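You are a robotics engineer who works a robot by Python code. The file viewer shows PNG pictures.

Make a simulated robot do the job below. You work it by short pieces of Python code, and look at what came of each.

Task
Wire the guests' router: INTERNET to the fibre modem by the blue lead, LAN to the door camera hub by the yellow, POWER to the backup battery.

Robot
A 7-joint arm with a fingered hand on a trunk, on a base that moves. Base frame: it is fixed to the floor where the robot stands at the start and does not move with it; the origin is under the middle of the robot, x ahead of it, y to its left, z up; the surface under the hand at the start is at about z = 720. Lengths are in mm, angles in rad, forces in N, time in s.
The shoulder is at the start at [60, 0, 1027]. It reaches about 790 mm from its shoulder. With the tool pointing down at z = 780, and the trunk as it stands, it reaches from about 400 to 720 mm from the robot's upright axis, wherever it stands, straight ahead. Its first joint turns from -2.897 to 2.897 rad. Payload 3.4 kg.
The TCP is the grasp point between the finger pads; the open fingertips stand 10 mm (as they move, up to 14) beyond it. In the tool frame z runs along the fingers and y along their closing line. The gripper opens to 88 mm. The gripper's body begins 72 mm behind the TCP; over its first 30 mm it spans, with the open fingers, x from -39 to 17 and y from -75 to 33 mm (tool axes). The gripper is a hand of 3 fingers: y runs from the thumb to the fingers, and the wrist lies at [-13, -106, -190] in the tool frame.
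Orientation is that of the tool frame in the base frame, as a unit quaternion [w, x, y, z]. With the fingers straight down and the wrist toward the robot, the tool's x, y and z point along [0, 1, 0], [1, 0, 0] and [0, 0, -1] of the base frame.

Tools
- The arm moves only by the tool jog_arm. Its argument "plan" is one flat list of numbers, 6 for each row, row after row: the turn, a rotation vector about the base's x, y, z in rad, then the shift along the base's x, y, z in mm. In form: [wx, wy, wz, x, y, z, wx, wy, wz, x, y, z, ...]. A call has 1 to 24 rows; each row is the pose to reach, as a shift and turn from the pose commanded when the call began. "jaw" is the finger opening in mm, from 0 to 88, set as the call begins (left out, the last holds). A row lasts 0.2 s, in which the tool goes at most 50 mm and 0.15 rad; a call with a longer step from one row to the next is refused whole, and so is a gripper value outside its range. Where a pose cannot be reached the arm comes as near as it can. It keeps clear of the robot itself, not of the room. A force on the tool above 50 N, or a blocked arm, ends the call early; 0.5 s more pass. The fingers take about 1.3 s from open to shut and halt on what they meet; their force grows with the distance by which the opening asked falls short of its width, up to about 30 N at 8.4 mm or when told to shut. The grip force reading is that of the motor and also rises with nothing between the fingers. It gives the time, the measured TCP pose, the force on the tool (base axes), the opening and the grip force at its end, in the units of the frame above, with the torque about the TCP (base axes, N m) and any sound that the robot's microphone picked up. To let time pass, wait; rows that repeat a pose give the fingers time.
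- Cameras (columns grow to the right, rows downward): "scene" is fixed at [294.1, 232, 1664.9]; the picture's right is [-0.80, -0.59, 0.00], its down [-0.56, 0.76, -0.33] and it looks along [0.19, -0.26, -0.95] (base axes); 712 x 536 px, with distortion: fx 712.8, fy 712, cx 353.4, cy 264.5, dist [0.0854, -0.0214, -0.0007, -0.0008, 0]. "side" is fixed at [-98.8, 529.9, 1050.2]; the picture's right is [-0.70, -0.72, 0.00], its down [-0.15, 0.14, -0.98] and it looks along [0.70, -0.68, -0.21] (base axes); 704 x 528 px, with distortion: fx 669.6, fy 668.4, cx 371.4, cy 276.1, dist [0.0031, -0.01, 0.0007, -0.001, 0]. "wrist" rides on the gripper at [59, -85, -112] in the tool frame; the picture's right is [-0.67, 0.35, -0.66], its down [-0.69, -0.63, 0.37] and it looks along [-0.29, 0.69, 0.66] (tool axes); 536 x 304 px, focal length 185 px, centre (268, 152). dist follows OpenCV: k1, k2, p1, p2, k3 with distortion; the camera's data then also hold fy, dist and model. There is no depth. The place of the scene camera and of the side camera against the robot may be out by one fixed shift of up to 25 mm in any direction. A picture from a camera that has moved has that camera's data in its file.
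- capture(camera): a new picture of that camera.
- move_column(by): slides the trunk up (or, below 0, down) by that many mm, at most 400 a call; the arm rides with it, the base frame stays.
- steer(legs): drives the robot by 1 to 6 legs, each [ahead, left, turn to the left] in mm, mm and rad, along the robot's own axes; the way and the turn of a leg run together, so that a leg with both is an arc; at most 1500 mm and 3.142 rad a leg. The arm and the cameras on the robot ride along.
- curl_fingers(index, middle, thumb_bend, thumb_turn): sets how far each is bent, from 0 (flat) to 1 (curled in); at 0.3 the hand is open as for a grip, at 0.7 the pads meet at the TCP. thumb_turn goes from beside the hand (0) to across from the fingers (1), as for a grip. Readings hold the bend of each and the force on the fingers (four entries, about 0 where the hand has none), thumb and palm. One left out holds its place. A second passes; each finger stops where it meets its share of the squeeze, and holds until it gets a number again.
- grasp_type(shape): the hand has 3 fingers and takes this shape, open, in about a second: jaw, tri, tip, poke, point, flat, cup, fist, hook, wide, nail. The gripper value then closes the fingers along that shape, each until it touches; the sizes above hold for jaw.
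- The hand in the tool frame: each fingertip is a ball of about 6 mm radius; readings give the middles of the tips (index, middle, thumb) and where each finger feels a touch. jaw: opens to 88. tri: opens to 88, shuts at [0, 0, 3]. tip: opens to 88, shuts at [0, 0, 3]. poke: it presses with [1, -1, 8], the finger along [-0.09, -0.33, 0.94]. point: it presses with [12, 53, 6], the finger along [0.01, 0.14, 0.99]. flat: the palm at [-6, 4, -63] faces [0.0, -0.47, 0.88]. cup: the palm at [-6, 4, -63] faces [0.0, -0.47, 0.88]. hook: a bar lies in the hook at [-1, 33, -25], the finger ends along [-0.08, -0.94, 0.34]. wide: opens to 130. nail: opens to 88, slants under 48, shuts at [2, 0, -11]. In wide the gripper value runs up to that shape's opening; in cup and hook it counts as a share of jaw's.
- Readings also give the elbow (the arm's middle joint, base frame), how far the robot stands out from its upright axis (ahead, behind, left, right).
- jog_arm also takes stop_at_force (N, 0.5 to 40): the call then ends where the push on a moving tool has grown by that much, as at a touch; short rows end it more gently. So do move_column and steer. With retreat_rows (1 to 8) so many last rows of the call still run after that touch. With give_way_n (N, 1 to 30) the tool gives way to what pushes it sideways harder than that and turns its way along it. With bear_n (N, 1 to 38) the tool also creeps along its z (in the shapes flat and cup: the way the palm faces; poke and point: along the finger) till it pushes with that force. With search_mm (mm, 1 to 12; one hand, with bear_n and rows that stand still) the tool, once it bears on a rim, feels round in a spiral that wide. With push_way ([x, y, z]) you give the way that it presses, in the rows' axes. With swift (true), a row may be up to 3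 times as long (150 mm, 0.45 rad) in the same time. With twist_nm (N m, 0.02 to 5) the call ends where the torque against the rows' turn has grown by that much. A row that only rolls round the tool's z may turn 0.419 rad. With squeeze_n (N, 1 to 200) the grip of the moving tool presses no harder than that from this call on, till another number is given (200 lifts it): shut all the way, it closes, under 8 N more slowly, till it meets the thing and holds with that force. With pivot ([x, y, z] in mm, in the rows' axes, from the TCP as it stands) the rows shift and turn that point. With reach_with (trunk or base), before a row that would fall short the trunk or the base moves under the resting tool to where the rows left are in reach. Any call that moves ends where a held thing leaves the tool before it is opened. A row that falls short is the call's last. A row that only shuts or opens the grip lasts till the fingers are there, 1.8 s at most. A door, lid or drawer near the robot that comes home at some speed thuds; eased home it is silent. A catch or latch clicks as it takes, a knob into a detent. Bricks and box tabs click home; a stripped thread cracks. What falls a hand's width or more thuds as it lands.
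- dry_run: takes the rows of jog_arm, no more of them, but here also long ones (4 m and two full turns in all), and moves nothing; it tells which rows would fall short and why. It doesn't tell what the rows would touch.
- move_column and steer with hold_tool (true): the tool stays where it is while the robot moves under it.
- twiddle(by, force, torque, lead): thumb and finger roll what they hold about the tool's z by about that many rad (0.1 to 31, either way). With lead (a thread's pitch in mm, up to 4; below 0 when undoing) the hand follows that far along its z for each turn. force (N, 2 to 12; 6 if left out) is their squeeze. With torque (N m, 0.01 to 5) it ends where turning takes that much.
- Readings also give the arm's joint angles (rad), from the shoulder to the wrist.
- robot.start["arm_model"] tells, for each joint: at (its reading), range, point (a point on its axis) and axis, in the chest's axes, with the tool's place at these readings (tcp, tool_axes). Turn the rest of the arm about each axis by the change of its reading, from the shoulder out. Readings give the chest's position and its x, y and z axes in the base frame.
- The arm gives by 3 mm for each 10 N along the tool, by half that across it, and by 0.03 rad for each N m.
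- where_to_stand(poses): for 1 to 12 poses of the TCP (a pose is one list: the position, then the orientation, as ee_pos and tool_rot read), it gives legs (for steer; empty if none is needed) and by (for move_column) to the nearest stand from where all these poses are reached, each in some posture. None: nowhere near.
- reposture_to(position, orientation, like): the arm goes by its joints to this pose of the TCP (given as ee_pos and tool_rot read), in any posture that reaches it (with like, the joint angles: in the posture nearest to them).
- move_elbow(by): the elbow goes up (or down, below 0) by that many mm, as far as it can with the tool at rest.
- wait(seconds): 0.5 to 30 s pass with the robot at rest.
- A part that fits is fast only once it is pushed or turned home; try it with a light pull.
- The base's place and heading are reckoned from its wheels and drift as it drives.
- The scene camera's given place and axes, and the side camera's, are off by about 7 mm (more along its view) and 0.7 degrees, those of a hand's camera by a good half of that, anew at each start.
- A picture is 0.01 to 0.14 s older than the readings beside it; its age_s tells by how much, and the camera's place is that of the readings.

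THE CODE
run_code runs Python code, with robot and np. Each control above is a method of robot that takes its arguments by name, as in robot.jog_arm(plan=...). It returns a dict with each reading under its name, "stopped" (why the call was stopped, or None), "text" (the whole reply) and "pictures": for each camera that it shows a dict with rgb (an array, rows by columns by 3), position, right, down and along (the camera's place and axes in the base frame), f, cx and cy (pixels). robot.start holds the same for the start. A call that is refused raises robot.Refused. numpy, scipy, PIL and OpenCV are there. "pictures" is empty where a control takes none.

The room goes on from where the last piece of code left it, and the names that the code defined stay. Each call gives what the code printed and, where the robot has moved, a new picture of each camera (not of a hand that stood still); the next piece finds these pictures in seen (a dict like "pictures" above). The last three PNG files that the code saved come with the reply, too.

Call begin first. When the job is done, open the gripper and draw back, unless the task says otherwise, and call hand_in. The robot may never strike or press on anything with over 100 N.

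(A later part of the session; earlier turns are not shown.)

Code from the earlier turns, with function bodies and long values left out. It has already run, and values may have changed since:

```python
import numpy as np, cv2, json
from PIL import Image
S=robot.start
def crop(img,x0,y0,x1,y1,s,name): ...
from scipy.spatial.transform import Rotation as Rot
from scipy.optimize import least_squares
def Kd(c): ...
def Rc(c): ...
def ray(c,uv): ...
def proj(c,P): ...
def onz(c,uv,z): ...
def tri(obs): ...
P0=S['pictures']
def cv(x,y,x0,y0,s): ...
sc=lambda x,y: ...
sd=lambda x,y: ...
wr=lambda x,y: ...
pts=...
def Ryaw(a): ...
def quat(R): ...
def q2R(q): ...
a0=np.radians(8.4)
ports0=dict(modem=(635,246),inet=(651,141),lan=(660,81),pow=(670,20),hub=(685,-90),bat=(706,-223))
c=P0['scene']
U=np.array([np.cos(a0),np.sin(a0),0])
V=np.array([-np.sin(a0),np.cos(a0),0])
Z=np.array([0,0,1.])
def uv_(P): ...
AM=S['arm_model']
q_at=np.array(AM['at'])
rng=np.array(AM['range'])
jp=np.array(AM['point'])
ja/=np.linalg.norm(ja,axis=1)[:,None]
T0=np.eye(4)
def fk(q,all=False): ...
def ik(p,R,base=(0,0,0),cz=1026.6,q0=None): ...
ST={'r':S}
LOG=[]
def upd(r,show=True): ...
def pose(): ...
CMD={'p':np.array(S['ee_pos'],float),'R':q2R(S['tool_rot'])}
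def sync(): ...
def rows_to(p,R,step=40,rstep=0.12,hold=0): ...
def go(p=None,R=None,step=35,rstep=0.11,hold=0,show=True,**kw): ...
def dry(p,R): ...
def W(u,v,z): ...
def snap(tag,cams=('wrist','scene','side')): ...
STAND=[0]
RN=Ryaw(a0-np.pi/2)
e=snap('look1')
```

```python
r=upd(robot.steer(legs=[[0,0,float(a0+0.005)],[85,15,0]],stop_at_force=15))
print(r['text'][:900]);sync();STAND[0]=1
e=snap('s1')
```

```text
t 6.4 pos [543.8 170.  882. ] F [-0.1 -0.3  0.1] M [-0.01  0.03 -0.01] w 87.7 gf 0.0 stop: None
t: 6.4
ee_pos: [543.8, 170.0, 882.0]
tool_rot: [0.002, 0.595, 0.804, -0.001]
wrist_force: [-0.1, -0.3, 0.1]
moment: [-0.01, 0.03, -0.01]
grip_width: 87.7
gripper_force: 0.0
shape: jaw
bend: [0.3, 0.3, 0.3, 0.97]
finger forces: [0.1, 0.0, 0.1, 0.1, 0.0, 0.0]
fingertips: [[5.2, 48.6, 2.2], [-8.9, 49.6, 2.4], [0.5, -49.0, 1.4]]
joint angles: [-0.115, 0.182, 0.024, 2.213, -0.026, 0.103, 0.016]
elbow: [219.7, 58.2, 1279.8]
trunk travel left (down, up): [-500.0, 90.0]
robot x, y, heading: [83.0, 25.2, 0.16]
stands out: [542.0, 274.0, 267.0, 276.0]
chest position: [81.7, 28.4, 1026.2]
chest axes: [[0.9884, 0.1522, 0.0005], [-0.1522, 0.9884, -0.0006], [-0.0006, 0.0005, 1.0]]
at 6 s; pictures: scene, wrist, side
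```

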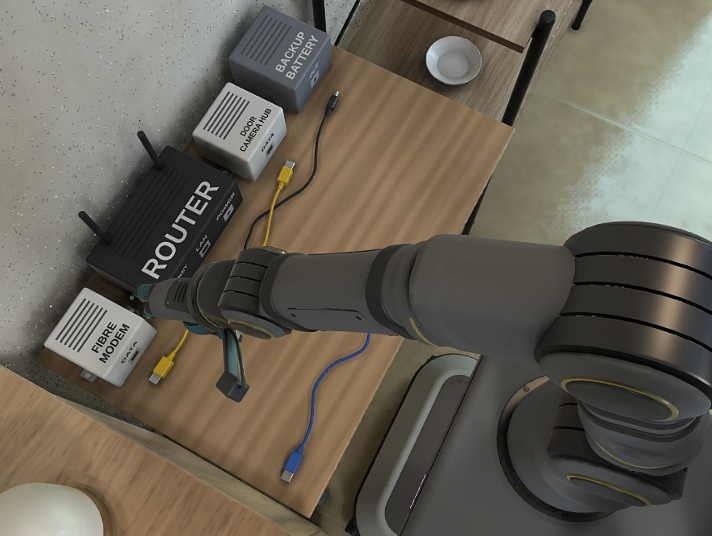

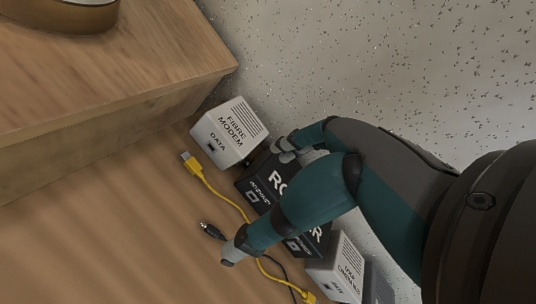

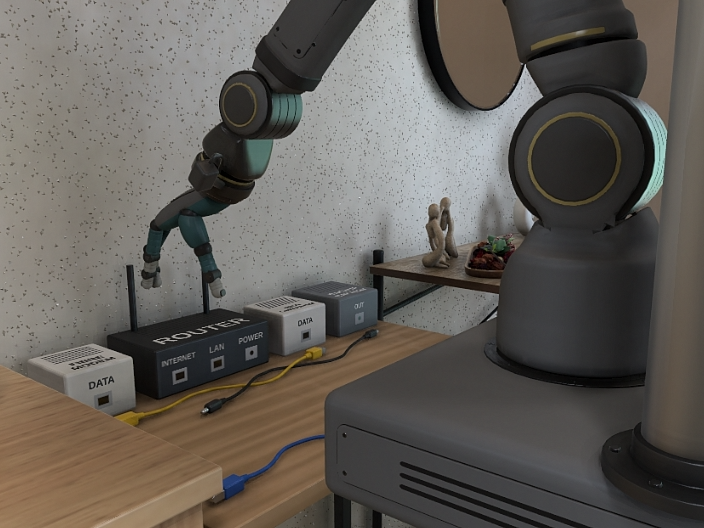

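```python
def RA(deg): return Ryaw(a0-np.pi/2+np.radians(deg))   # 0 wrist to robot, +90 wrist right (A), -90 wrist left (B)
def sheet(ims,name,cols=2,s=1.3):
    ims=[cv2.resize(i,None,fx=s,fy=s,interpolation=cv2.INTER_CUBIC) for i in ims]
    h=max(i.shape[0] for i in ims);w=max(i.shape[1] for i in ims)
    rows=(len(ims)+cols-1)//cols;o=np.zeros((rows*h,cols*w,3),np.uint8)
    for k,i in enumerate(ims): o[k//cols*h:k//cols*h+i.shape[0],k%cols*w:k%cols*w+i.shape[1]]=i
    Image.fromarray(o).save(name)
tour=[(560,40,800,0),(560,-60,800,0),(560,-150,800,20),(540,-60,800,55),(560,20,790,90),(560,120,790,90)]
ims=[]
for u,v,z,d in tour:
    t=dry(W(u,v,z),RA(d))
    if not t.startswith('every'): print(u,v,z,d,t);break
    r=go(W(u,v,z),RA(d),hold=2)
    if r['stopped']:break
    e=snap('tour');e['cmd']=(CMD['p'].copy(),CMD['R'].copy());ims.append(e['wrist']['rgb'])
    print('  d',e['p']-CMD['p'],Rot.from_matrix(e['R']@CMD['R'].T).as_rotvec()*1000,e['R'].T@(e['wrist']['position']-e['p']),e['q'])
sheet(ims,'a.png')
```

```text
t 7.5 pos [546.  122.  798.2] F [ 0.   0.2 -0.5] M [ 0.04 -0.02  0.  ] w 87.7 gf 0.1 stop: None
  d [-2.15  0.62 -1.8 ] [-1.51  1.31  6.29] [  60.15  -84.17 -112.75] [-0.12  0.42 -0.09  2.26 -0.02 -0.18  0.08]
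t 8.5 pos [562.1  21.8 801. ] F [0.3 0.2 0.2] M [0.01 0.01 0.  ] w 87.7 gf 0.0 stop: None
  d [-0.66 -0.65  1.  ] [-4.13 -1.72  6.29] [  59.83  -84.68 -111.75] [ 0.58  0.46  0.31  2.2  -0.51 -0.14  0.18]
t 9.9 pos [575.  -67.9 798.5] F [-0.5  0.  -0.9] M [-0.02  0.04  0.  ] w 87.8 gf 0.1 stop: None
  d [-0.9  -1.32 -1.5 ] [1.02 1.72 2.86] [  59.61  -84.59 -112.51] [ 1.52  1.08  1.14  1.92 -0.94  0.41 -0.36]
t 11.6 pos [541.4  18.8 799.6] F [-0.2  0.5 -0.1] M [-0.03  0.01  0.01] w 87.8 gf 0.0 stop: None
  d [-1.57 -0.73 -0.4 ] [ 1.49 -2.41  0.01] [  58.41  -85.77 -111.59] [ 1.49  1.3   1.3   1.93 -0.89  0.73 -0.88]
t 13.5 pos [550.6 100.7 789.8] F [-1.   0.7  0.1] M [ 0.    0.   -0.01] w 87.8 gf 0.1 stop: None
  d [-0.47 -0.89 -0.2 ] [-0.   -0.    3.56] [  60.26  -84.74 -112.  ] [ 1.13  1.48  1.36  1.64 -0.85  1.1  -1.29]
t 14.8 pos [534.3 201.4 788. ] F [-0.2  0.3 -0.3] M [-0.02  0.01  0.01] w 87.8 gf 0.0 stop: None
!! off by [-2.16  0.88 -2.  ] 0.004547816455812954 
 t: 14.8
ee_pos: [534.3, 201.4, 788.0]
tool_rot: [-0.001, -0.075, 0.997, -0.001]
wrist_force: [-0.2, 0.3, -0.3]
mean force: [0.13, 0.29, -0.22]
moment: [-0.02, 0.01, 0.01]
grip_width: 87.8
gripper_force: 0.0
shape: jaw
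bend: [0.3, 0.3, 0.3, 0.97]
finger forces: [0.0, 0.0, 0.0, 0.0, 0.1, 0.0]
fingerti
  d [-2.16  0.88 -2.  ] [-2.14  1.85  3.56] [  59.91  -84.43 -111.52] [ 0.92  1.44  1.33  1.71 -0.9   0.93 -1.07]
at 15 s; pictures: scene, wrist, side, a.png
```

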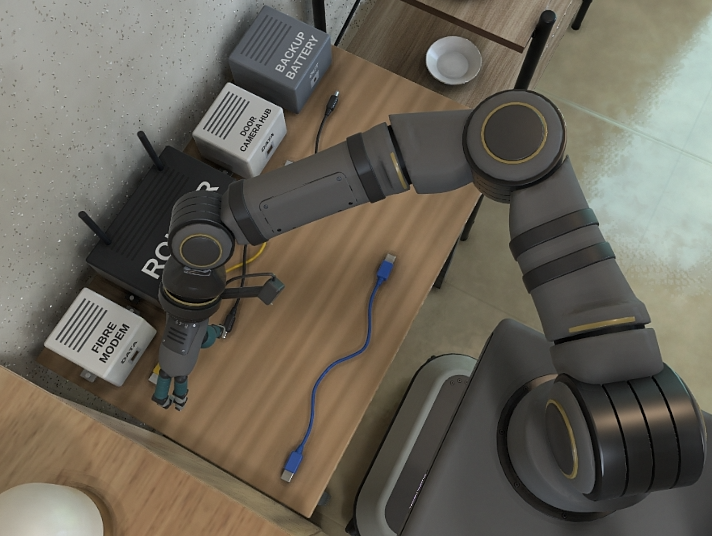

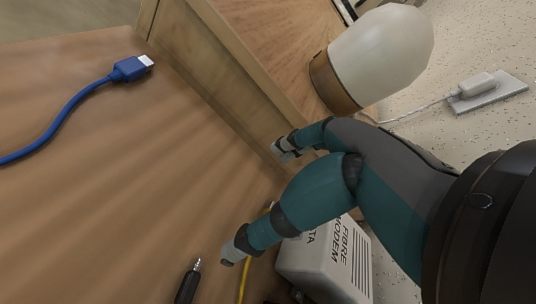

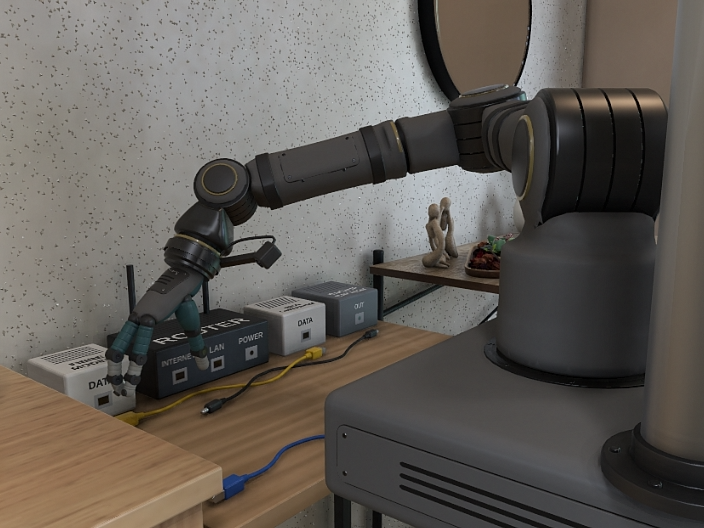

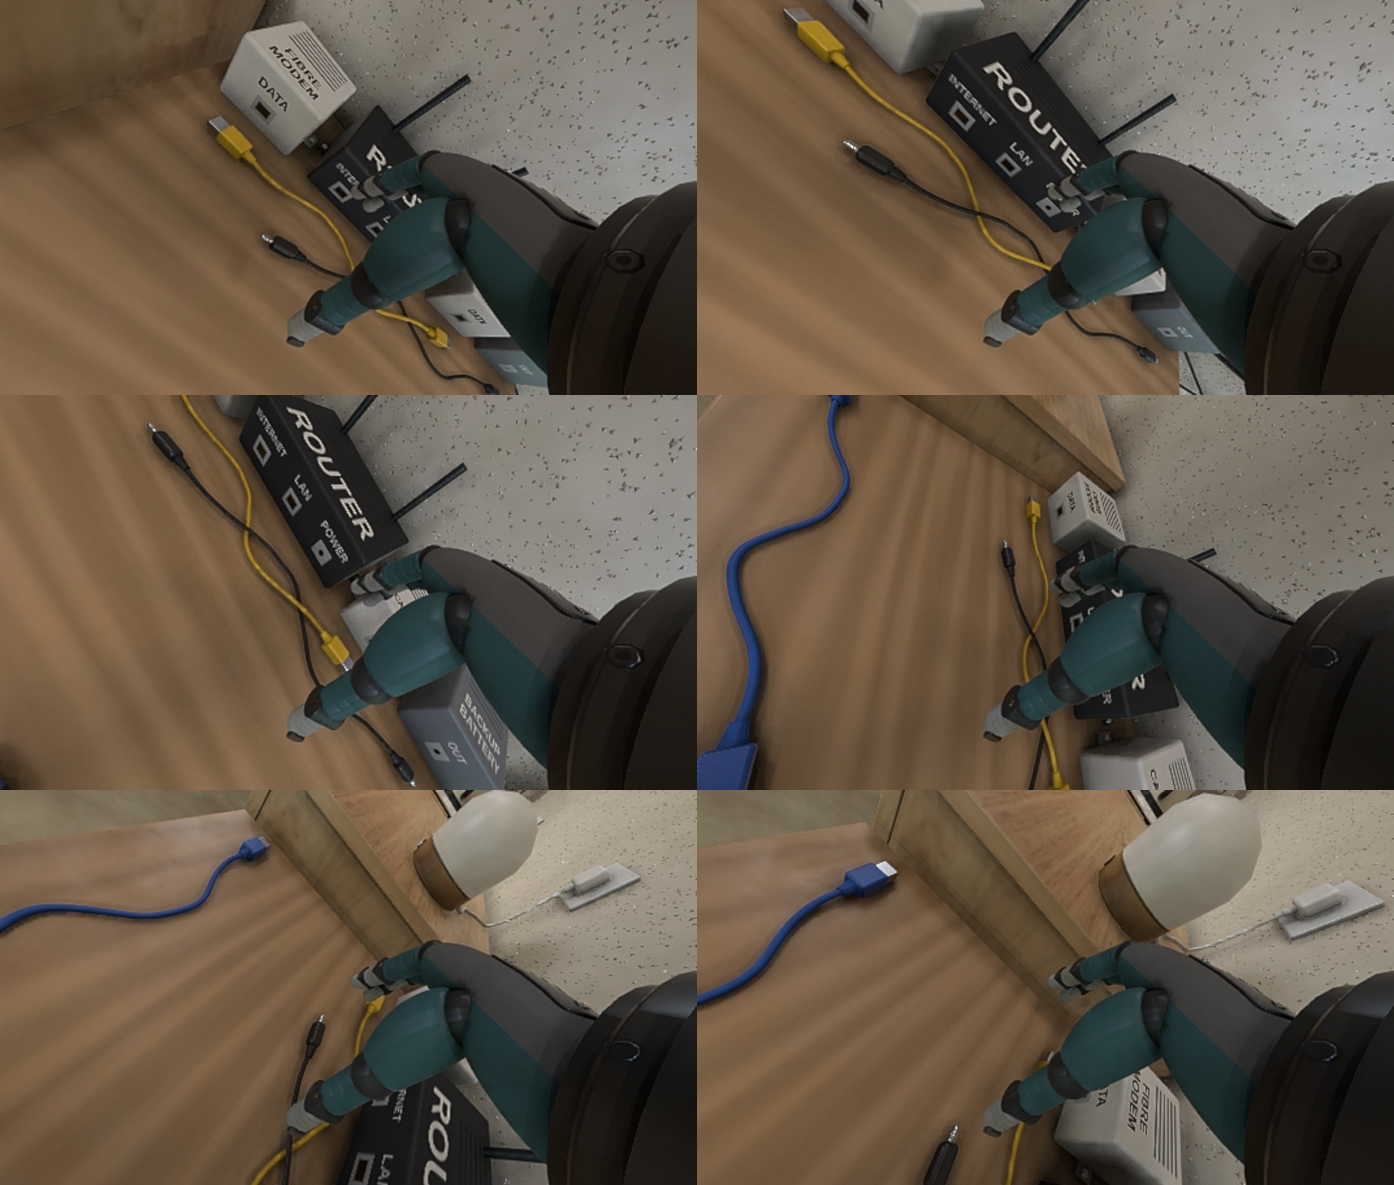

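```python
tour=[(580,20,830,30),(580,20,800,-35),(540,40,790,-65),(520,20,790,-90),(520,-80,790,-90),(560,-170,790,-50),(580,-240,800,-10)]
ims=[]
for u,v,z,d in tour:
    t=dry(W(u,v,z),RA(d))
    if not t.startswith('every'): print(u,v,z,d,t);break
    r=go(W(u,v,z),RA(d),hold=2)
    if r['stopped']:break
    e=snap('tour');e['cmd']=(CMD['p'].copy(),CMD['R'].copy());ims.append(e['wrist']['rgb'])
    print('  d',e['p']-CMD['p'],Rot.from_matrix(e['R']@CMD['R'].T).as_rotvec()*1000,CMD['R'].T@(e['wrist']['position']-CMD['p']),e['q'],uv_(np.array(ST['r']['elbow'])))
sheet(ims,'a.png')
```

```text
t 17.2 pos [572.5 104.4 830.2] F [-0.4 -0.1 -0.5] M [ 0.02 -0.01 -0.02] w 87.8 gf 0.1 stop: None
  d [ 1.64 -0.11  0.2 ] [ 0.81  6.27 -1.66] [  60.49  -84.71 -112.6 ] [ 1.14  0.82  1.11  2.06 -1.    0.28  0.04] [ 258.98 -153.99 1194.2 ]
t 20.0 pos [568.9 105.1 799. ] F [-0.4  0.   0.4] M [0.02 0.   0.02] w 87.8 gf 0.1 stop: None
  d [-1.96  0.59 -1.  ] [ 1.05 -1.7   3.45] [  58.49  -86.84 -111.8 ] [-0.93  0.71 -0.86  2.11  0.11  0.1   0.84] [ 277.81  150.83 1207.  ]
t 22.2 pos [529.4 118.7 790.3] F [-0.3  0.  -0.3] M [ 0.01 -0.02  0.03] w 87.8 gf 0.2 stop: None
  d [1.04 0.24 0.3 ] [ 0.57 -1.92  3.61] [  58.64  -85.24 -111.1 ] [-1.24  0.97 -1.06  2.04  0.33  0.52  1.3 ] [ 246.28  217.96 1160.9 ]
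t 23.4 pos [510.4  96.9 788.6] F [ 0.5  0.2 -0.7] M [ 0.03 -0.01 -0.04] w 87.8 gf 0.0 stop: None
  d [-1.1   1.15 -1.4 ] [ 0.44 -5.99  1.57] [  57.95  -87.12 -111.3 ] [-1.21  1.07 -1.11  1.95  0.41  0.82  1.58] [ 253.76  229.59 1137.  ]
t 24.6 pos [526.1  -1.7 790. ] F [0.4 0.7 0.1] M [-0.02  0.01  0.01] w 87.8 gf 0.0 stop: None
  d [-0.01  1.48  0.  ] [ 2.29 -3.84  3.56] [  57.86  -86.56 -112.7 ] [-0.97  1.02 -1.1   2.02  0.39  0.62  1.36] [ 301.92  190.84 1148.8 ]
t 26.6 pos [577.5 -86.  789.7] F [0.4 0.3 0.1] M [ 0.02 -0.02  0.02] w 87.8 gf 0.1 stop: None
  d [-1.33  0.37 -0.3 ] [ 2.64 -1.    2.06] [  58.51  -86.48 -111.7 ] [-0.28  0.68 -0.67  2.05  0.09  0.01  0.62] [ 329.5    45.65 1214.2 ]
t 29.4 pos [ 607.2 -153.9  799.4] F [0.4 0.1 0. ] M [ 0.01 -0.02  0.  ] w 87.8 gf 0.0 stop: None
  d [-1.64 -1.2  -0.6 ] [ 0.08  5.66 -0.36] [  59.5   -86.73 -111.7 ] [ 1.22  0.81  0.68  1.78 -0.67  0.16 -0.03] [ 240.84 -169.4  1186.9 ]
at 29 s; pictures: scene, wrist, side, a.png
```

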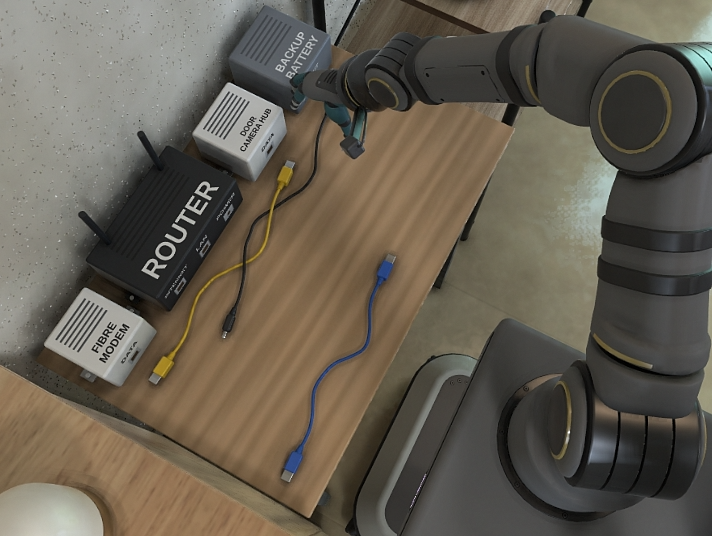

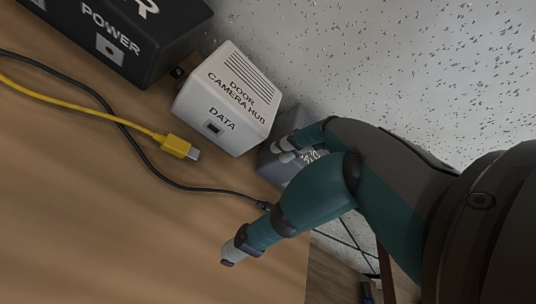

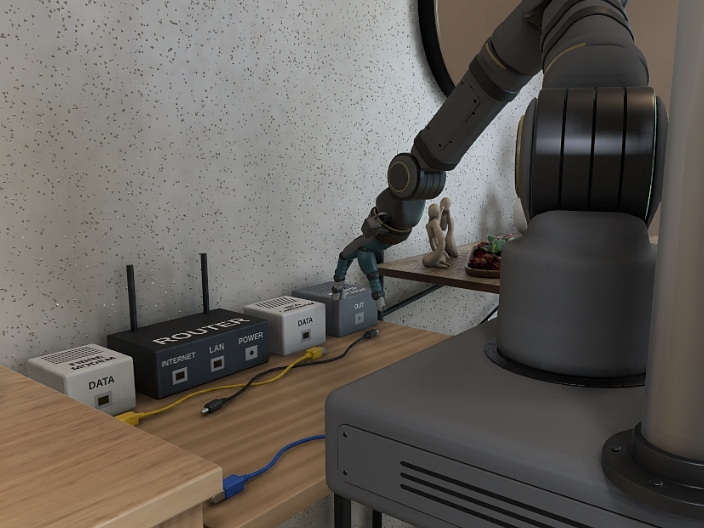

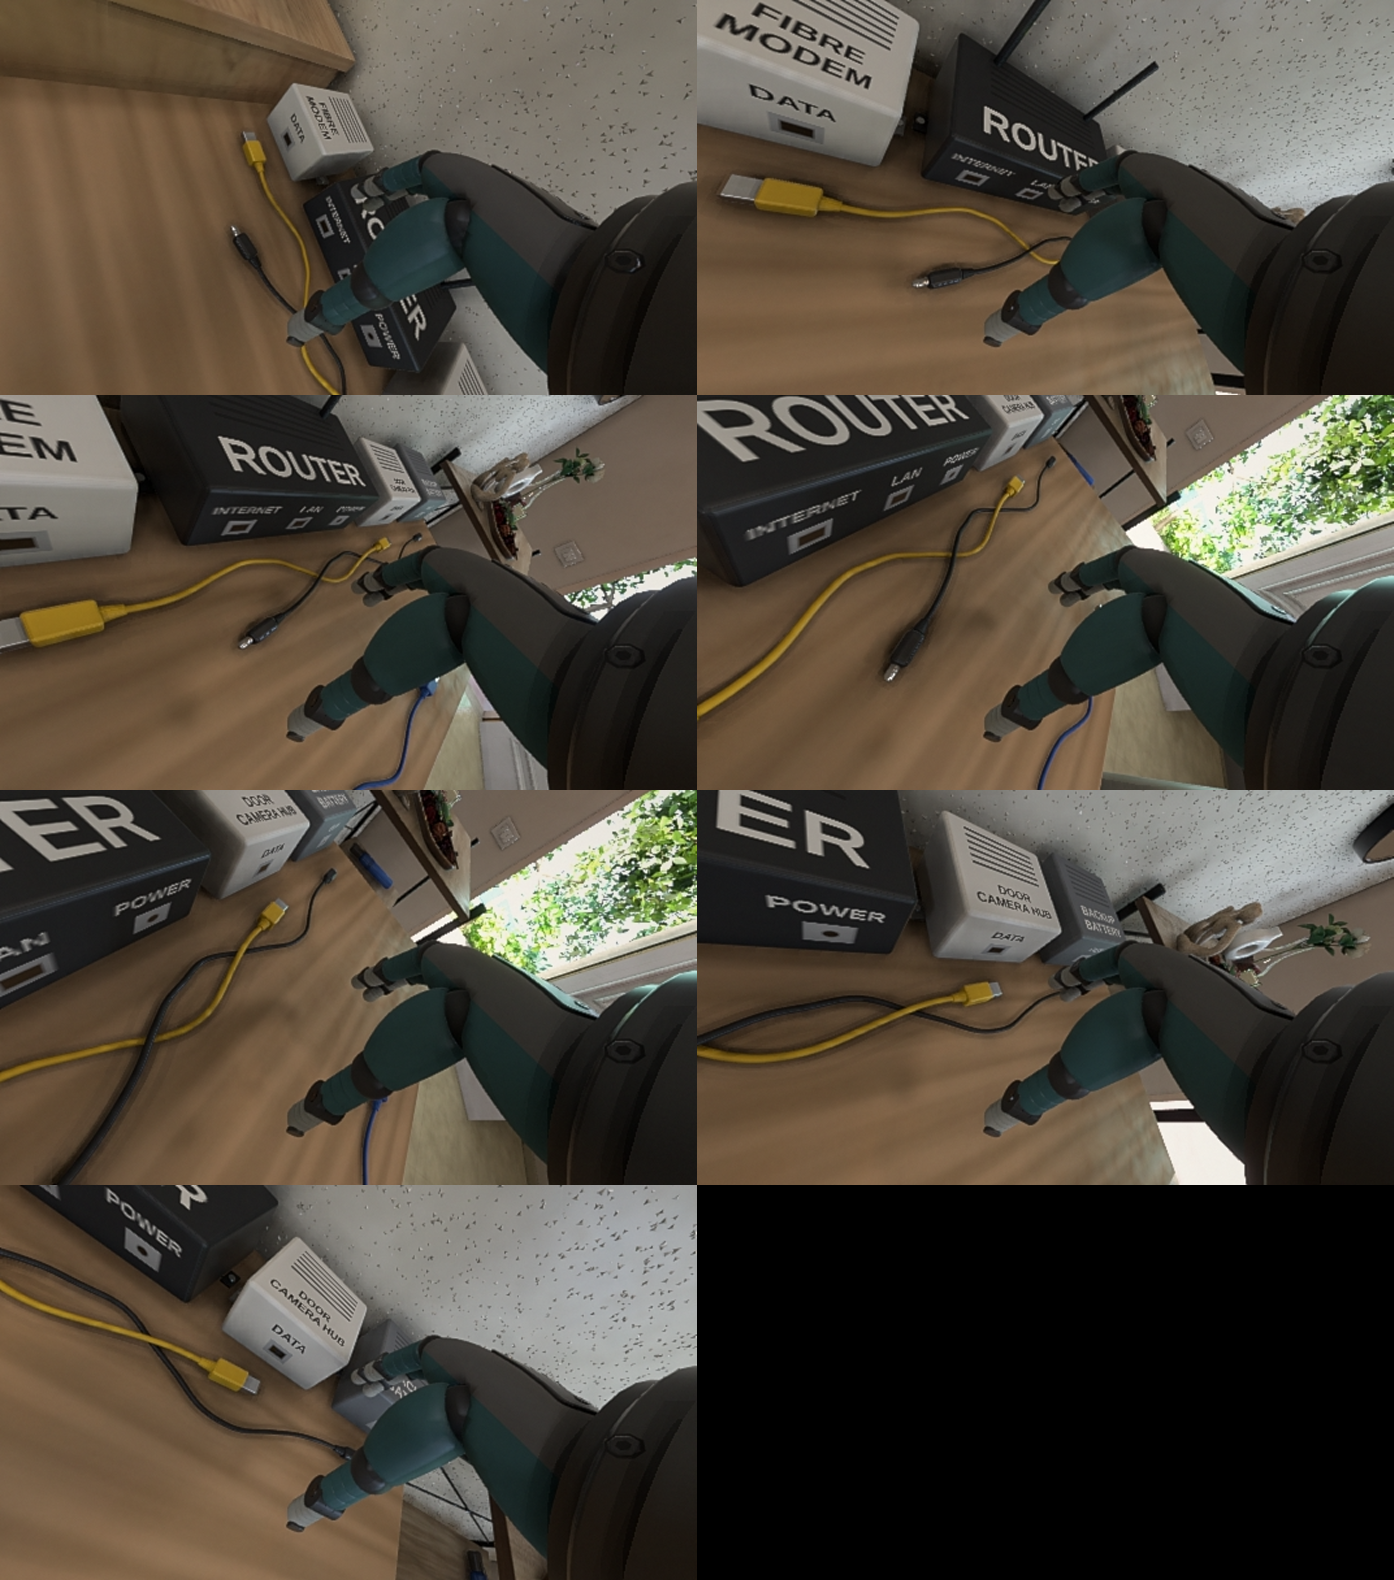

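```python
print([(i,e['tag']) for i,e in enumerate(LOG)])
def sh(k,x,y,s=1.3): return ((x-697*(k%2)+.5)/s-.5,(y-395*(k//2)+.5)/s-.5)
man={3:dict(modem=(263,112),inet=(341,191),hub=(461,318),ant1=(467,78)),
4:dict(modem=(862,13),inet=(961,116),lan=(1009,164),pow=(1048,207),bat=(1167,332),ant2=(1173,98)),
5:dict(inet=(262,450),lan=(292,501),pow=(321,552),bat=(436,752),ant2=(464,467)),
6:dict(modem=(1062,513)),7:dict(inet=(362,1167)),
9:dict(modem=(287,139),inet=(324,226),pow=(371,336)),
10:dict(modem=(797,128),inet=(972,177),lan=(1031,193),ant2=(1155,66)),
11:dict(inet=(238,527),lan=(300,523),pow=(340,520)),
12:dict(inet=(810,536),lan=(899,498),pow=(952,473)),
13:dict(pow=(152,917),lan=(22,980)),14:dict(pow=(829,933),hub=(999,949)),15:dict(pow=(142,1250),hub=(278,1352))}
OBS=[]
for i,d in man.items():
    for k,(x,y) in d.items(): OBS.append((i,k,np.array(sh(i-3 if i<9 else i-9,x,y))))
for k in ['modem','inet','lan','pow','hub','bat','ant1','ant2']:
    OBS.append(('scene',k,np.array(pts[k][0][1])));OBS.append(('side',k,np.array(pts[k][1][1])))
LM={k:tri(pts[k][:2])[0]+[-18,0,-4] for k in ['modem','inet','lan','pow','hub','bat','ant1','ant2']}
# nominal hand-eye
HE_R=Rot.from_matrix(np.array([Rc(e['wrist'])@e['R'] for e in LOG])).mean().as_matrix()  # tool->cam
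HE_t=np.mean([e['R'].T@(e['wrist']['position']-e['p']) for e in LOG],0)
print(HE_t,np.std([e['R'].T@(e['wrist']['position']-e['p']) for e in LOG],0), np.std([Rot.from_matrix(Rc(e['wrist'])@e['R']@HE_R.T).as_rotvec()*1000 for e in LOG],0))
for e in LOG[3:]:
    Rt=HE_R.T@Rc(e['wrist']);Rt=Rt.T; pt=e['wrist']['position']-Rt@HE_t
    print(pt-e['cmd'][0],e['p']-e['cmd'][0],Rot.from_matrix(Rt@e['cmd'][1].T).as_rotvec()*1000)
```

```text
[(0, 'start'), (1, 'look1'), (2, 's1'), (3, 'tour'), (4, 'tour'), (5, 'tour'), (6, 'tour'), (7, 'tour'), (8, 'tour'), (9, 'tour'), (10, 'tour'), (11, 'tour'), (12, 'tour'), (13, 'tour'), (14, 'tour'), (15, 'tour')]
[  59.81  -85.2  -112.03] [0.92 0.72 0.6 ] [1.32 1.77 1.41]
[-0.94  0.92 -0.81] [-2.15  0.62 -1.8 ] [-2.77 -1.08  5.73]
[-0.32 -0.7   0.64] [-0.66 -0.65  1.  ] [-5.11 -0.36  5.86]
[-0.34 -1.22 -1.08] [-0.9  -1.32 -1.5 ] [1.25 2.26 2.36]
[-0.75 -1.82 -0.96] [-1.57 -0.73 -0.4 ] [ 1.63 -0.99  0.28]
[-0.97 -0.33 -0.08] [-0.47 -0.89 -0.2 ] [ 0.93 -1.47  5.2 ]
[-2.33  1.68 -2.45] [-2.16  0.88 -2.  ] [-1.65  1.44  3.55]
[-0.29  0.99  0.34] [ 1.64 -0.11  0.2 ] [1.31 2.26 0.14]
[-1.61 -0.11 -0.3 ] [-1.96  0.59 -1.  ] [ 1.77 -1.86  2.62]
[-0.73 -0.25 -1.28] [1.04 0.24 0.3 ] [ 3.23 -1.71  0.7 ]
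[-1.2   1.4  -0.92] [-1.1   1.15 -1.4 ] [-1.23 -6.58  1.95]
[-1.41  1.31  0.16] [-0.01  1.48  0.  ] [ 3.76 -3.37  3.73]
[-1.57 -0.07 -0.33] [-1.33  0.37 -0.3 ] [ 0.1  -0.63  1.82]
[-2.18  0.08 -1.  ] [-1.64 -1.2  -0.6 ] [2.37 6.2  1.05]
at 29 s; pictures: none, as the robot has not moved
```

```python
def tilt(R,ax,deg): return Rot.from_rotvec(np.array(ax)*np.radians(deg)).as_matrix()@R
tour=[(W(570,-120,830),tilt(RA(0),V,-25)),(W(570,-60,830),tilt(RA(0),V,20)),(W(560,0,830),tilt(RA(0),U,-25)),(W(560,-40,840),tilt(RA(0),U,22))]
ims=[]
for p,R in tour:
    t=dry(p,R)
    if not t.startswith('every'): print(p,t);continue
    r=go(p,R,hold=2)
    if r['stopped']:break
    e=snap('tour');e['cmd']=(CMD['p'].copy(),CMD['R'].copy());ims.append(e['wrist']['rgb'])
    print('  ',e['q'],uv_(np.array(ST['r']['elbow'])))
go(W(560,-40,840),RA(0))
sheet(ims,'a.png')
def meas(e):
    Rt=(HE_R.T@Rc(e['wrist'])).T; pt=e['wrist']['position']-Rt@HE_t
    return (pt+e['p'])/2, Rot.from_matrix(np.array([Rt,e['R']])).mean().as_matrix()
def rv(w): return Rot.from_rotvec(w).as_matrix()
CAL={'he':np.zeros(6),'scene':np.array([-18,0,-4,0,0,0.]),'side':np.array([-18,0,-4,0,0,0.]),'view':{},'f':0.}
def toolpose(i,C=None):
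    C=C or CAL;p,R=meas(LOG[i]);d=C['view'].get(i,np.zeros(6));return p+d[:3],rv(d[3:]/1000)@R
def wcam(p,R,C=None):
    C=C or CAL;h=C['he'];Rcw=rv(h[3:]/1000)@HE_R@R.T
    return dict(position=p+R@(HE_t+h[:3]),right=Rcw[0],down=Rcw[1],along=Rcw[2],f=185.1+C['f'],cx=268.,cy=152.)
def cam(i,C=None,e=None):
    C=C or CAL
    if isinstance(i,str):
        c=dict(P0[i]);d=C[i];R=rv(d[3:]/1000)@Rc(c);c.update(position=c['position']+d[:3],right=R[0],down=R[1],along=R[2])
        c['rgb']=(e or LOG[0])[i]['rgb'];return c
    c=wcam(*toolpose(i,C),C);c['rgb']=LOG[i]['wrist']['rgb'];return c
from scipy.sparse import lil_matrix
def BA(OBS,LM,sig=0.5):
    vs=sorted({o[0] for o in OBS if not isinstance(o[0],str)});ks=sorted({o[1] for o in OBS})
    by={}
    for o in OBS: by.setdefault(o[0],[]).append(o)
    x0=np.r_[CAL['he'],CAL['scene'],CAL['side'],CAL['f'],np.concatenate([CAL['view'].get(v,np.zeros(6)) for v in vs]),np.concatenate([LM[k] for k in ks])]
    nl=19+6*len(vs);ki={k:j for j,k in enumerate(ks)}
    def unp(x): return {'he':x[:6],'scene':x[6:12],'side':x[12:18],'f':x[18],'view':{v:x[19+6*j:25+6*j] for j,v in enumerate(vs)}},x[nl:].reshape(-1,3)
    def f(x):
        C,L=unp(x);r=[]
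        for v,os_ in by.items():
            c=cam(v,C);d=(np.atleast_2d(proj(c,L[[ki[o[1]] for o in os_]]))-np.array([o[2] for o in os_]))/sig
            n=np.linalg.norm(d,axis=1,keepdims=True)+1e-9;d=d*np.sqrt(4*np.log1p(n**2/4))/n
            r.append(d.ravel())
        r+=[C['he']/[4,4,4,8,8,8],C['scene']/[25,25,25,15,15,15],C['side']/[25,25,25,15,15,15],[C['f']/0.5]]
        r+=[C['view'][v]/[.6,.6,.6,2,2,2] for v in vs]
        return np.concatenate(r)
    n=len(f(x0));J=lil_matrix((n,len(x0)));row=0
    for v,os_ in by.items():
        for o in os_:
            cols=list(range(nl+3*ki[o[1]],nl+3*ki[o[1]]+3))
            cols+= list(range(6,12)) if v=='scene' else list(range(12,18)) if v=='side' else list(range(6))+[18]+list(range(19+6*vs.index(v),25+6*vs.index(v)))
            for cc in cols: J[row,cc]=1;J[row+1,cc]=1
            row+=2
    for j in range(nl): J[row+j,j]=1
    from scipy.optimize._numdiff import approx_derivative
    x=x0.copy();lam=1e-4
    for it in range(25):
        r=f(x);Jm=approx_derivative(f,x,method='2-point',abs_step=1e-4,sparsity=J).toarray();H=Jm.T@Jm
        dx=-np.linalg.solve(H+lam*np.eye(len(x)),Jm.T@r);x=x+dx
        if np.abs(dx).max()<0.01:break
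    C,L=unp(x);CAL['view'].update(C.pop('view'));CAL.update(C)
    for k in ks: LM[k]=L[ki[k]].copy()
    res=np.array([np.linalg.norm(proj(cam(o[0]),LM[o[1]])-o[2]) for o in OBS])
    sd_=np.sqrt(np.diag(np.linalg.inv(H+1e-6*np.eye(len(x)))))
    print('n',len(OBS),'med res',np.median(res),'he',CAL['he'],'+-',sd_[:6],'f',CAL['f'],'\nscene',CAL['scene'],'side',CAL['side'])
    return res
res=BA(OBS,LM,0.7)
for k in LM: print(k,uv_(LM[k]))
```

```text
t 30.8 pos [580.2 -36.6 830.5] F [-0.1 -0.4  0.9] M [ 0.    0.01 -0.02] w 87.8 gf 0.0 stop: None
   [ 1.18  0.61  0.64  2.31 -0.6  -0.62 -0.13] [ 231.72 -136.01 1225.4 ]
t 32.9 pos [572.6  22.  830.2] F [ 0.   0.2 -0.6] M [ 0.    0.03 -0.03] w 87.8 gf 0.0 stop: None
   [ 0.67  0.55  0.51  1.85 -0.38  0.53  0.05] [ 285.31  -70.84 1233.4 ]
t 35.5 pos [554.1  81.3 830.1] F [ 0.1  0.2 -0.7] M [-0.02 -0.01  0.  ] w 87.8 gf 0.0 stop: None
   [-0.47  0.38 -0.33  2.24 -1.77  0.36  1.73] [ 263.69   64.77 1256.5 ]
t 37.7 pos [560.3  43.4 840.7] F [0.5 0.  0.1] M [0.02 0.01 0.04] w 87.8 gf 0.0 stop: None
   [ 1.25  0.64  0.9   2.13 -2.48 -0.21  2.09] [ 227.66 -140.87 1222.2 ]
t 39.0 pos [559.1  41.5 841. ] F [-0.3  0.1 -0.6] M [ 0.    0.   -0.05] w 87.8 gf 0.1 stop: None
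n 52 med res 69.09331308770622 he [-5.26  3.68 -2.11  6.71 -5.32 -6.05] +- [3.54 3.75 3.97 7.85 7.91 7.79] f -0.007593055897704961 
scene [21.43 -1.25 10.91 -1.93 13.06  8.28] side [  3.7   18.27 -47.82  12.29  27.04  -5.28]
modem [395.95  73.21 962.27]
inet [722.96  85.16 666.03]
lan [771.84 -46.23 758.36]
pow [709.72 -86.9  705.3 ]
hub [ 680.81 -307.06  601.91]
bat [ 596.59 -432.85  534.63]
ant1 [734.75  -6.96 846.71]
ant2 [753.93 -79.85 693.37]
at 39 s; pictures: scene, wrist, side, a.png
```

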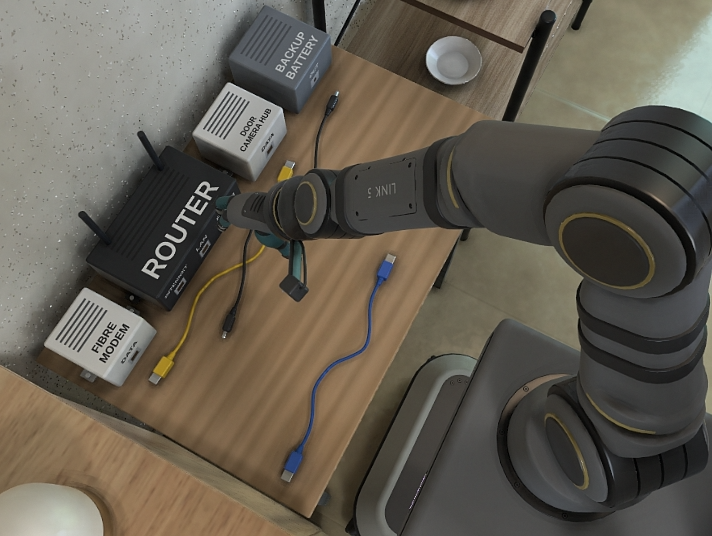

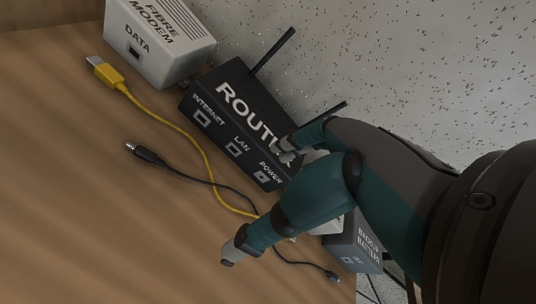

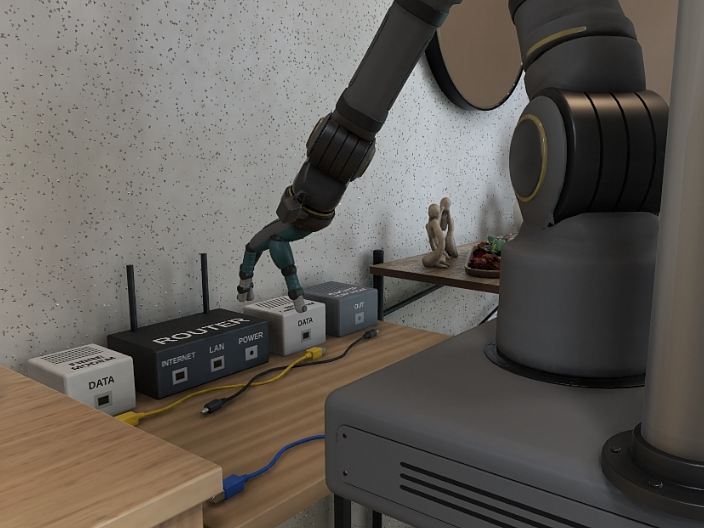

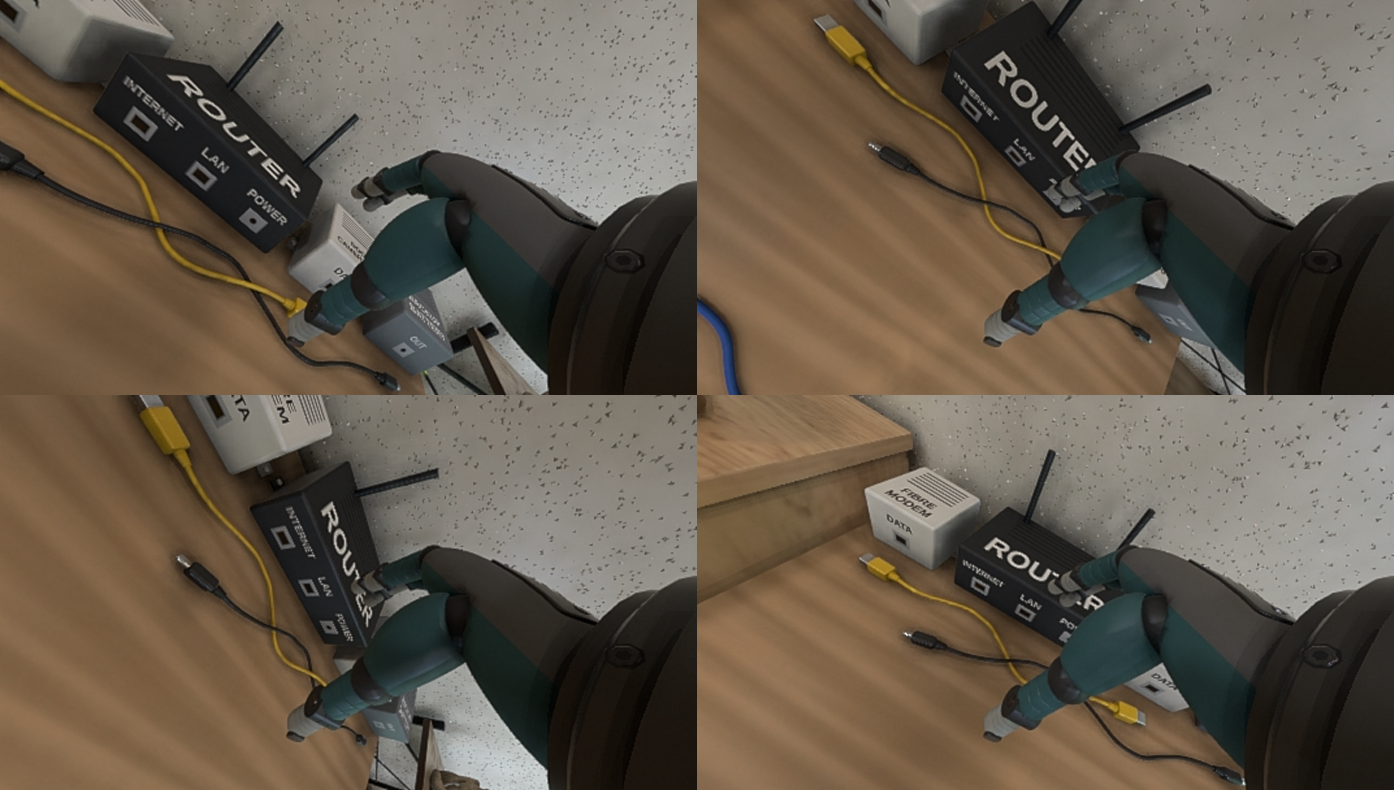

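```python
from scipy.optimize._numdiff import approx_derivative
_mc={}
def meas(e):
    if id(e) not in _mc:
        Rt=(HE_R.T@Rc(e['wrist'])).T; pt=e['wrist']['position']-Rt@HE_t
        _mc[id(e)]=((pt+e['p'])/2, Rot.from_matrix(np.array([Rt,e['R']])).mean().as_matrix())
    return _mc[id(e)]
def BA(OBS,LM,sig=0.5):
    vs=sorted({o[0] for o in OBS if not isinstance(o[0],str)});ks=sorted({o[1] for o in OBS})
    by={}
    for o in OBS: by.setdefault(o[0],[]).append(o)
    x0=np.r_[CAL['he'],CAL['scene'],CAL['side'],CAL['f'],np.concatenate([CAL['view'].get(v,np.zeros(6)) for v in vs]),np.concatenate([LM[k] for k in ks])]
    nl=19+6*len(vs);ki={k:j for j,k in enumerate(ks)};no=2*len(OBS)
    def unp(x): return {'he':x[:6],'scene':x[6:12],'side':x[12:18],'f':x[18],'view':{v:x[19+6*j:25+6*j] for j,v in enumerate(vs)}},x[nl:].reshape(-1,3)
    def f(x):
        C,L=unp(x);r=[]
        for v,os_ in by.items():
            c=cam(v,C);d=(np.atleast_2d(proj(c,L[[ki[o[1]] for o in os_]]))-np.array([o[2] for o in os_]))/sig
            r.append(d.ravel())
        r+=[C['he']/[4,4,4,8,8,8],C['scene']/[25,25,25,15,15,15],C['side']/[25,25,25,15,15,15],[C['f']/0.5]]
        r+=[C['view'][v]/[.6,.6,.6,2,2,2] for v in vs]
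        return np.concatenate(r)
    n=len(f(x0));J=lil_matrix((n,len(x0)));row=0
    for v,os_ in by.items():
        for o in os_:
            cols=list(range(nl+3*ki[o[1]],nl+3*ki[o[1]]+3))
            cols+= list(range(6,12)) if v=='scene' else list(range(12,18)) if v=='side' else list(range(6))+[18]+list(range(19+6*vs.index(v),25+6*vs.index(v)))
            for cc in cols: J[row,cc]=1;J[row+1,cc]=1
            row+=2
    for j in range(nl): J[row+j,j]=1
    x=x0.copy()
    for it in range(12):
        r=f(x);Jm=approx_derivative(f,x,method='2-point',abs_step=1e-4,sparsity=J).toarray()
        w=np.ones(n)
        if it>=2: w[:no]=np.repeat(1/(1+(r[:no].reshape(-1,2)**2).sum(1)/6),2)
        H=Jm.T@(Jm*w[:,None])
        dx=-np.linalg.solve(H+1e-4*np.eye(len(x)),Jm.T@(r*w));x=x+dx
        if it>3 and np.abs(dx).max()<0.02:break
    C,L=unp(x);CAL['view'].update(C.pop('view'));CAL.update(C)
    for k in ks: LM[k]=L[ki[k]].copy()
    res=np.array([np.linalg.norm(proj(cam(o[0]),LM[o[1]])-o[2]) for o in OBS])
    sd_=np.sqrt(np.diag(np.linalg.inv(H+1e-6*np.eye(len(x)))))
    print('n',len(OBS),'med res',np.median(res),'he',CAL['he'],'+-',sd_[:6],'f',CAL['f'],'\nscene',CAL['scene'],'side',CAL['side'])
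    return res
CAL={'he':np.zeros(6),'scene':np.array([-18,0,-4,0,0,0.]),'side':np.array([-18,0,-4,0,0,0.]),'view':{},'f':0.}
LM={k:tri(pts[k][:2])[0]+[-18,0,-4] for k in ['modem','inet','lan','pow','hub','bat','ant1','ant2']}
man2={16:dict(inet=(140,124),lan=(200,176),pow=(252,220),bat=(404,350),ant1=(279,24),ant2=(356,117)),
17:dict(inet=(972,108),lan=(1016,156),ant2=(1208,89)),
18:dict(modem=(216,407),inet=(282,537),lan=(309,588),pow=(329,627),ant1=(437,473)),
19:dict(modem=(901,541),inet=(980,586),lan=(1025,612),hub=(1152,689),ant1=(1052,452),ant2=(1151,511))}
for i,d in man2.items():
    for k,(x,y) in d.items(): OBS.append((i,k,np.array(sh(i-16,x,y))))
res=BA(OBS,LM,0.7)
for k in LM: print(k,uv_(LM[k]))
print([(o[0],o[1],round(r,1)) for o,r in zip(OBS,res) if r>1.2])
```

```text
n 72 med res 0.41531961220961 he [ 1.47  2.38  1.47  4.43 -5.74 -1.86] +- [0.94 0.83 1.25 3.27 3.91 2.72] f 0.06946451953827167 
scene [-13.28   1.02 -21.31  -6.9   -3.05 -12.18] side [-12.37  -1.37  -5.71  -3.54  -8.91  11.18]
modem [650.11 143.63 742.27]
inet [648.31  39.22 743.07]
lan [646.21 -20.89 744.33]
pow [645.75 -81.01 744.06]
hub [ 642.94 -191.16  744.68]
bat [ 641.69 -322.34  743.32]
ant1 [745.77  37.76 874.36]
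ant2 [743.79 -82.92 873.91]
[(6, 'modem', np.float64(1.4)), (7, 'inet', np.float64(59.4)), (10, 'lan', np.float64(1.3)), (13, 'pow', np.float64(1.2)), (14, 'hub', np.float64(1.5))]
at 39 s; pictures: none, as the robot has not moved
```

```python
OBS=[o for o in OBS if not (o[0]==7)]
a1=a0-np.radians(1.0);U1=np.array([np.cos(a1),np.sin(a1),0]);V1=np.array([-np.sin(a1),np.cos(a1),0])
def rect(c,P,ex,ey,w,h,res,img=None,ret=False):
    xs=(np.arange(int(w/res))-(int(w/res)-1)/2)*res;ys=(np.arange(int(h/res))-(int(h/res)-1)/2)*res
    G=P+xs[None,:,None]*ex+ys[:,None,None]*ey
    Q=(G.reshape(-1,3)-c['position'])@Rc(c).T
    x=Q[:,0]/Q[:,2];y=Q[:,1]/Q[:,2];K,d=Kd(c);r2=x*x+y*y;k=1+d[0]*r2+d[1]*r2*r2
    xd=x*k+2*d[2]*x*y+d[3]*(r2+2*x*x);yd=y*k+d[2]*(r2+2*y*y)+2*d[3]*x*y
    mx=(K[0,0]*xd+K[0,2]).reshape(G.shape[:2]).astype('f4');my=(K[1,1]*yd+K[1,2]).reshape(G.shape[:2]).astype('f4')
    mx[(Q[:,2]<=0).reshape(mx.shape)]=-100
    o=cv2.remap(c['rgb'] if img is None else img,mx,my,cv2.INTER_CUBIC)
    return (o,mx,my) if ret else o
Pc=(LM['modem']+LM['bat'])/2+[0,0,8]
ims=[rect(cam(i),Pc,-V1,-Z,600,80,0.45) for i in ['side',3,4,10,15,16]]
sheet(ims,'a.png',1,1)
ims=[rect(cam(i),Pc*[1,1,0]+[0,0,779]+40*U1,-V1,-U1,600,150,0.45) for i in ['scene',19,10,14]]
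sheet(ims,'b.png',1,1)
```

```text
at 39 s; pictures: a.png, b.png
```

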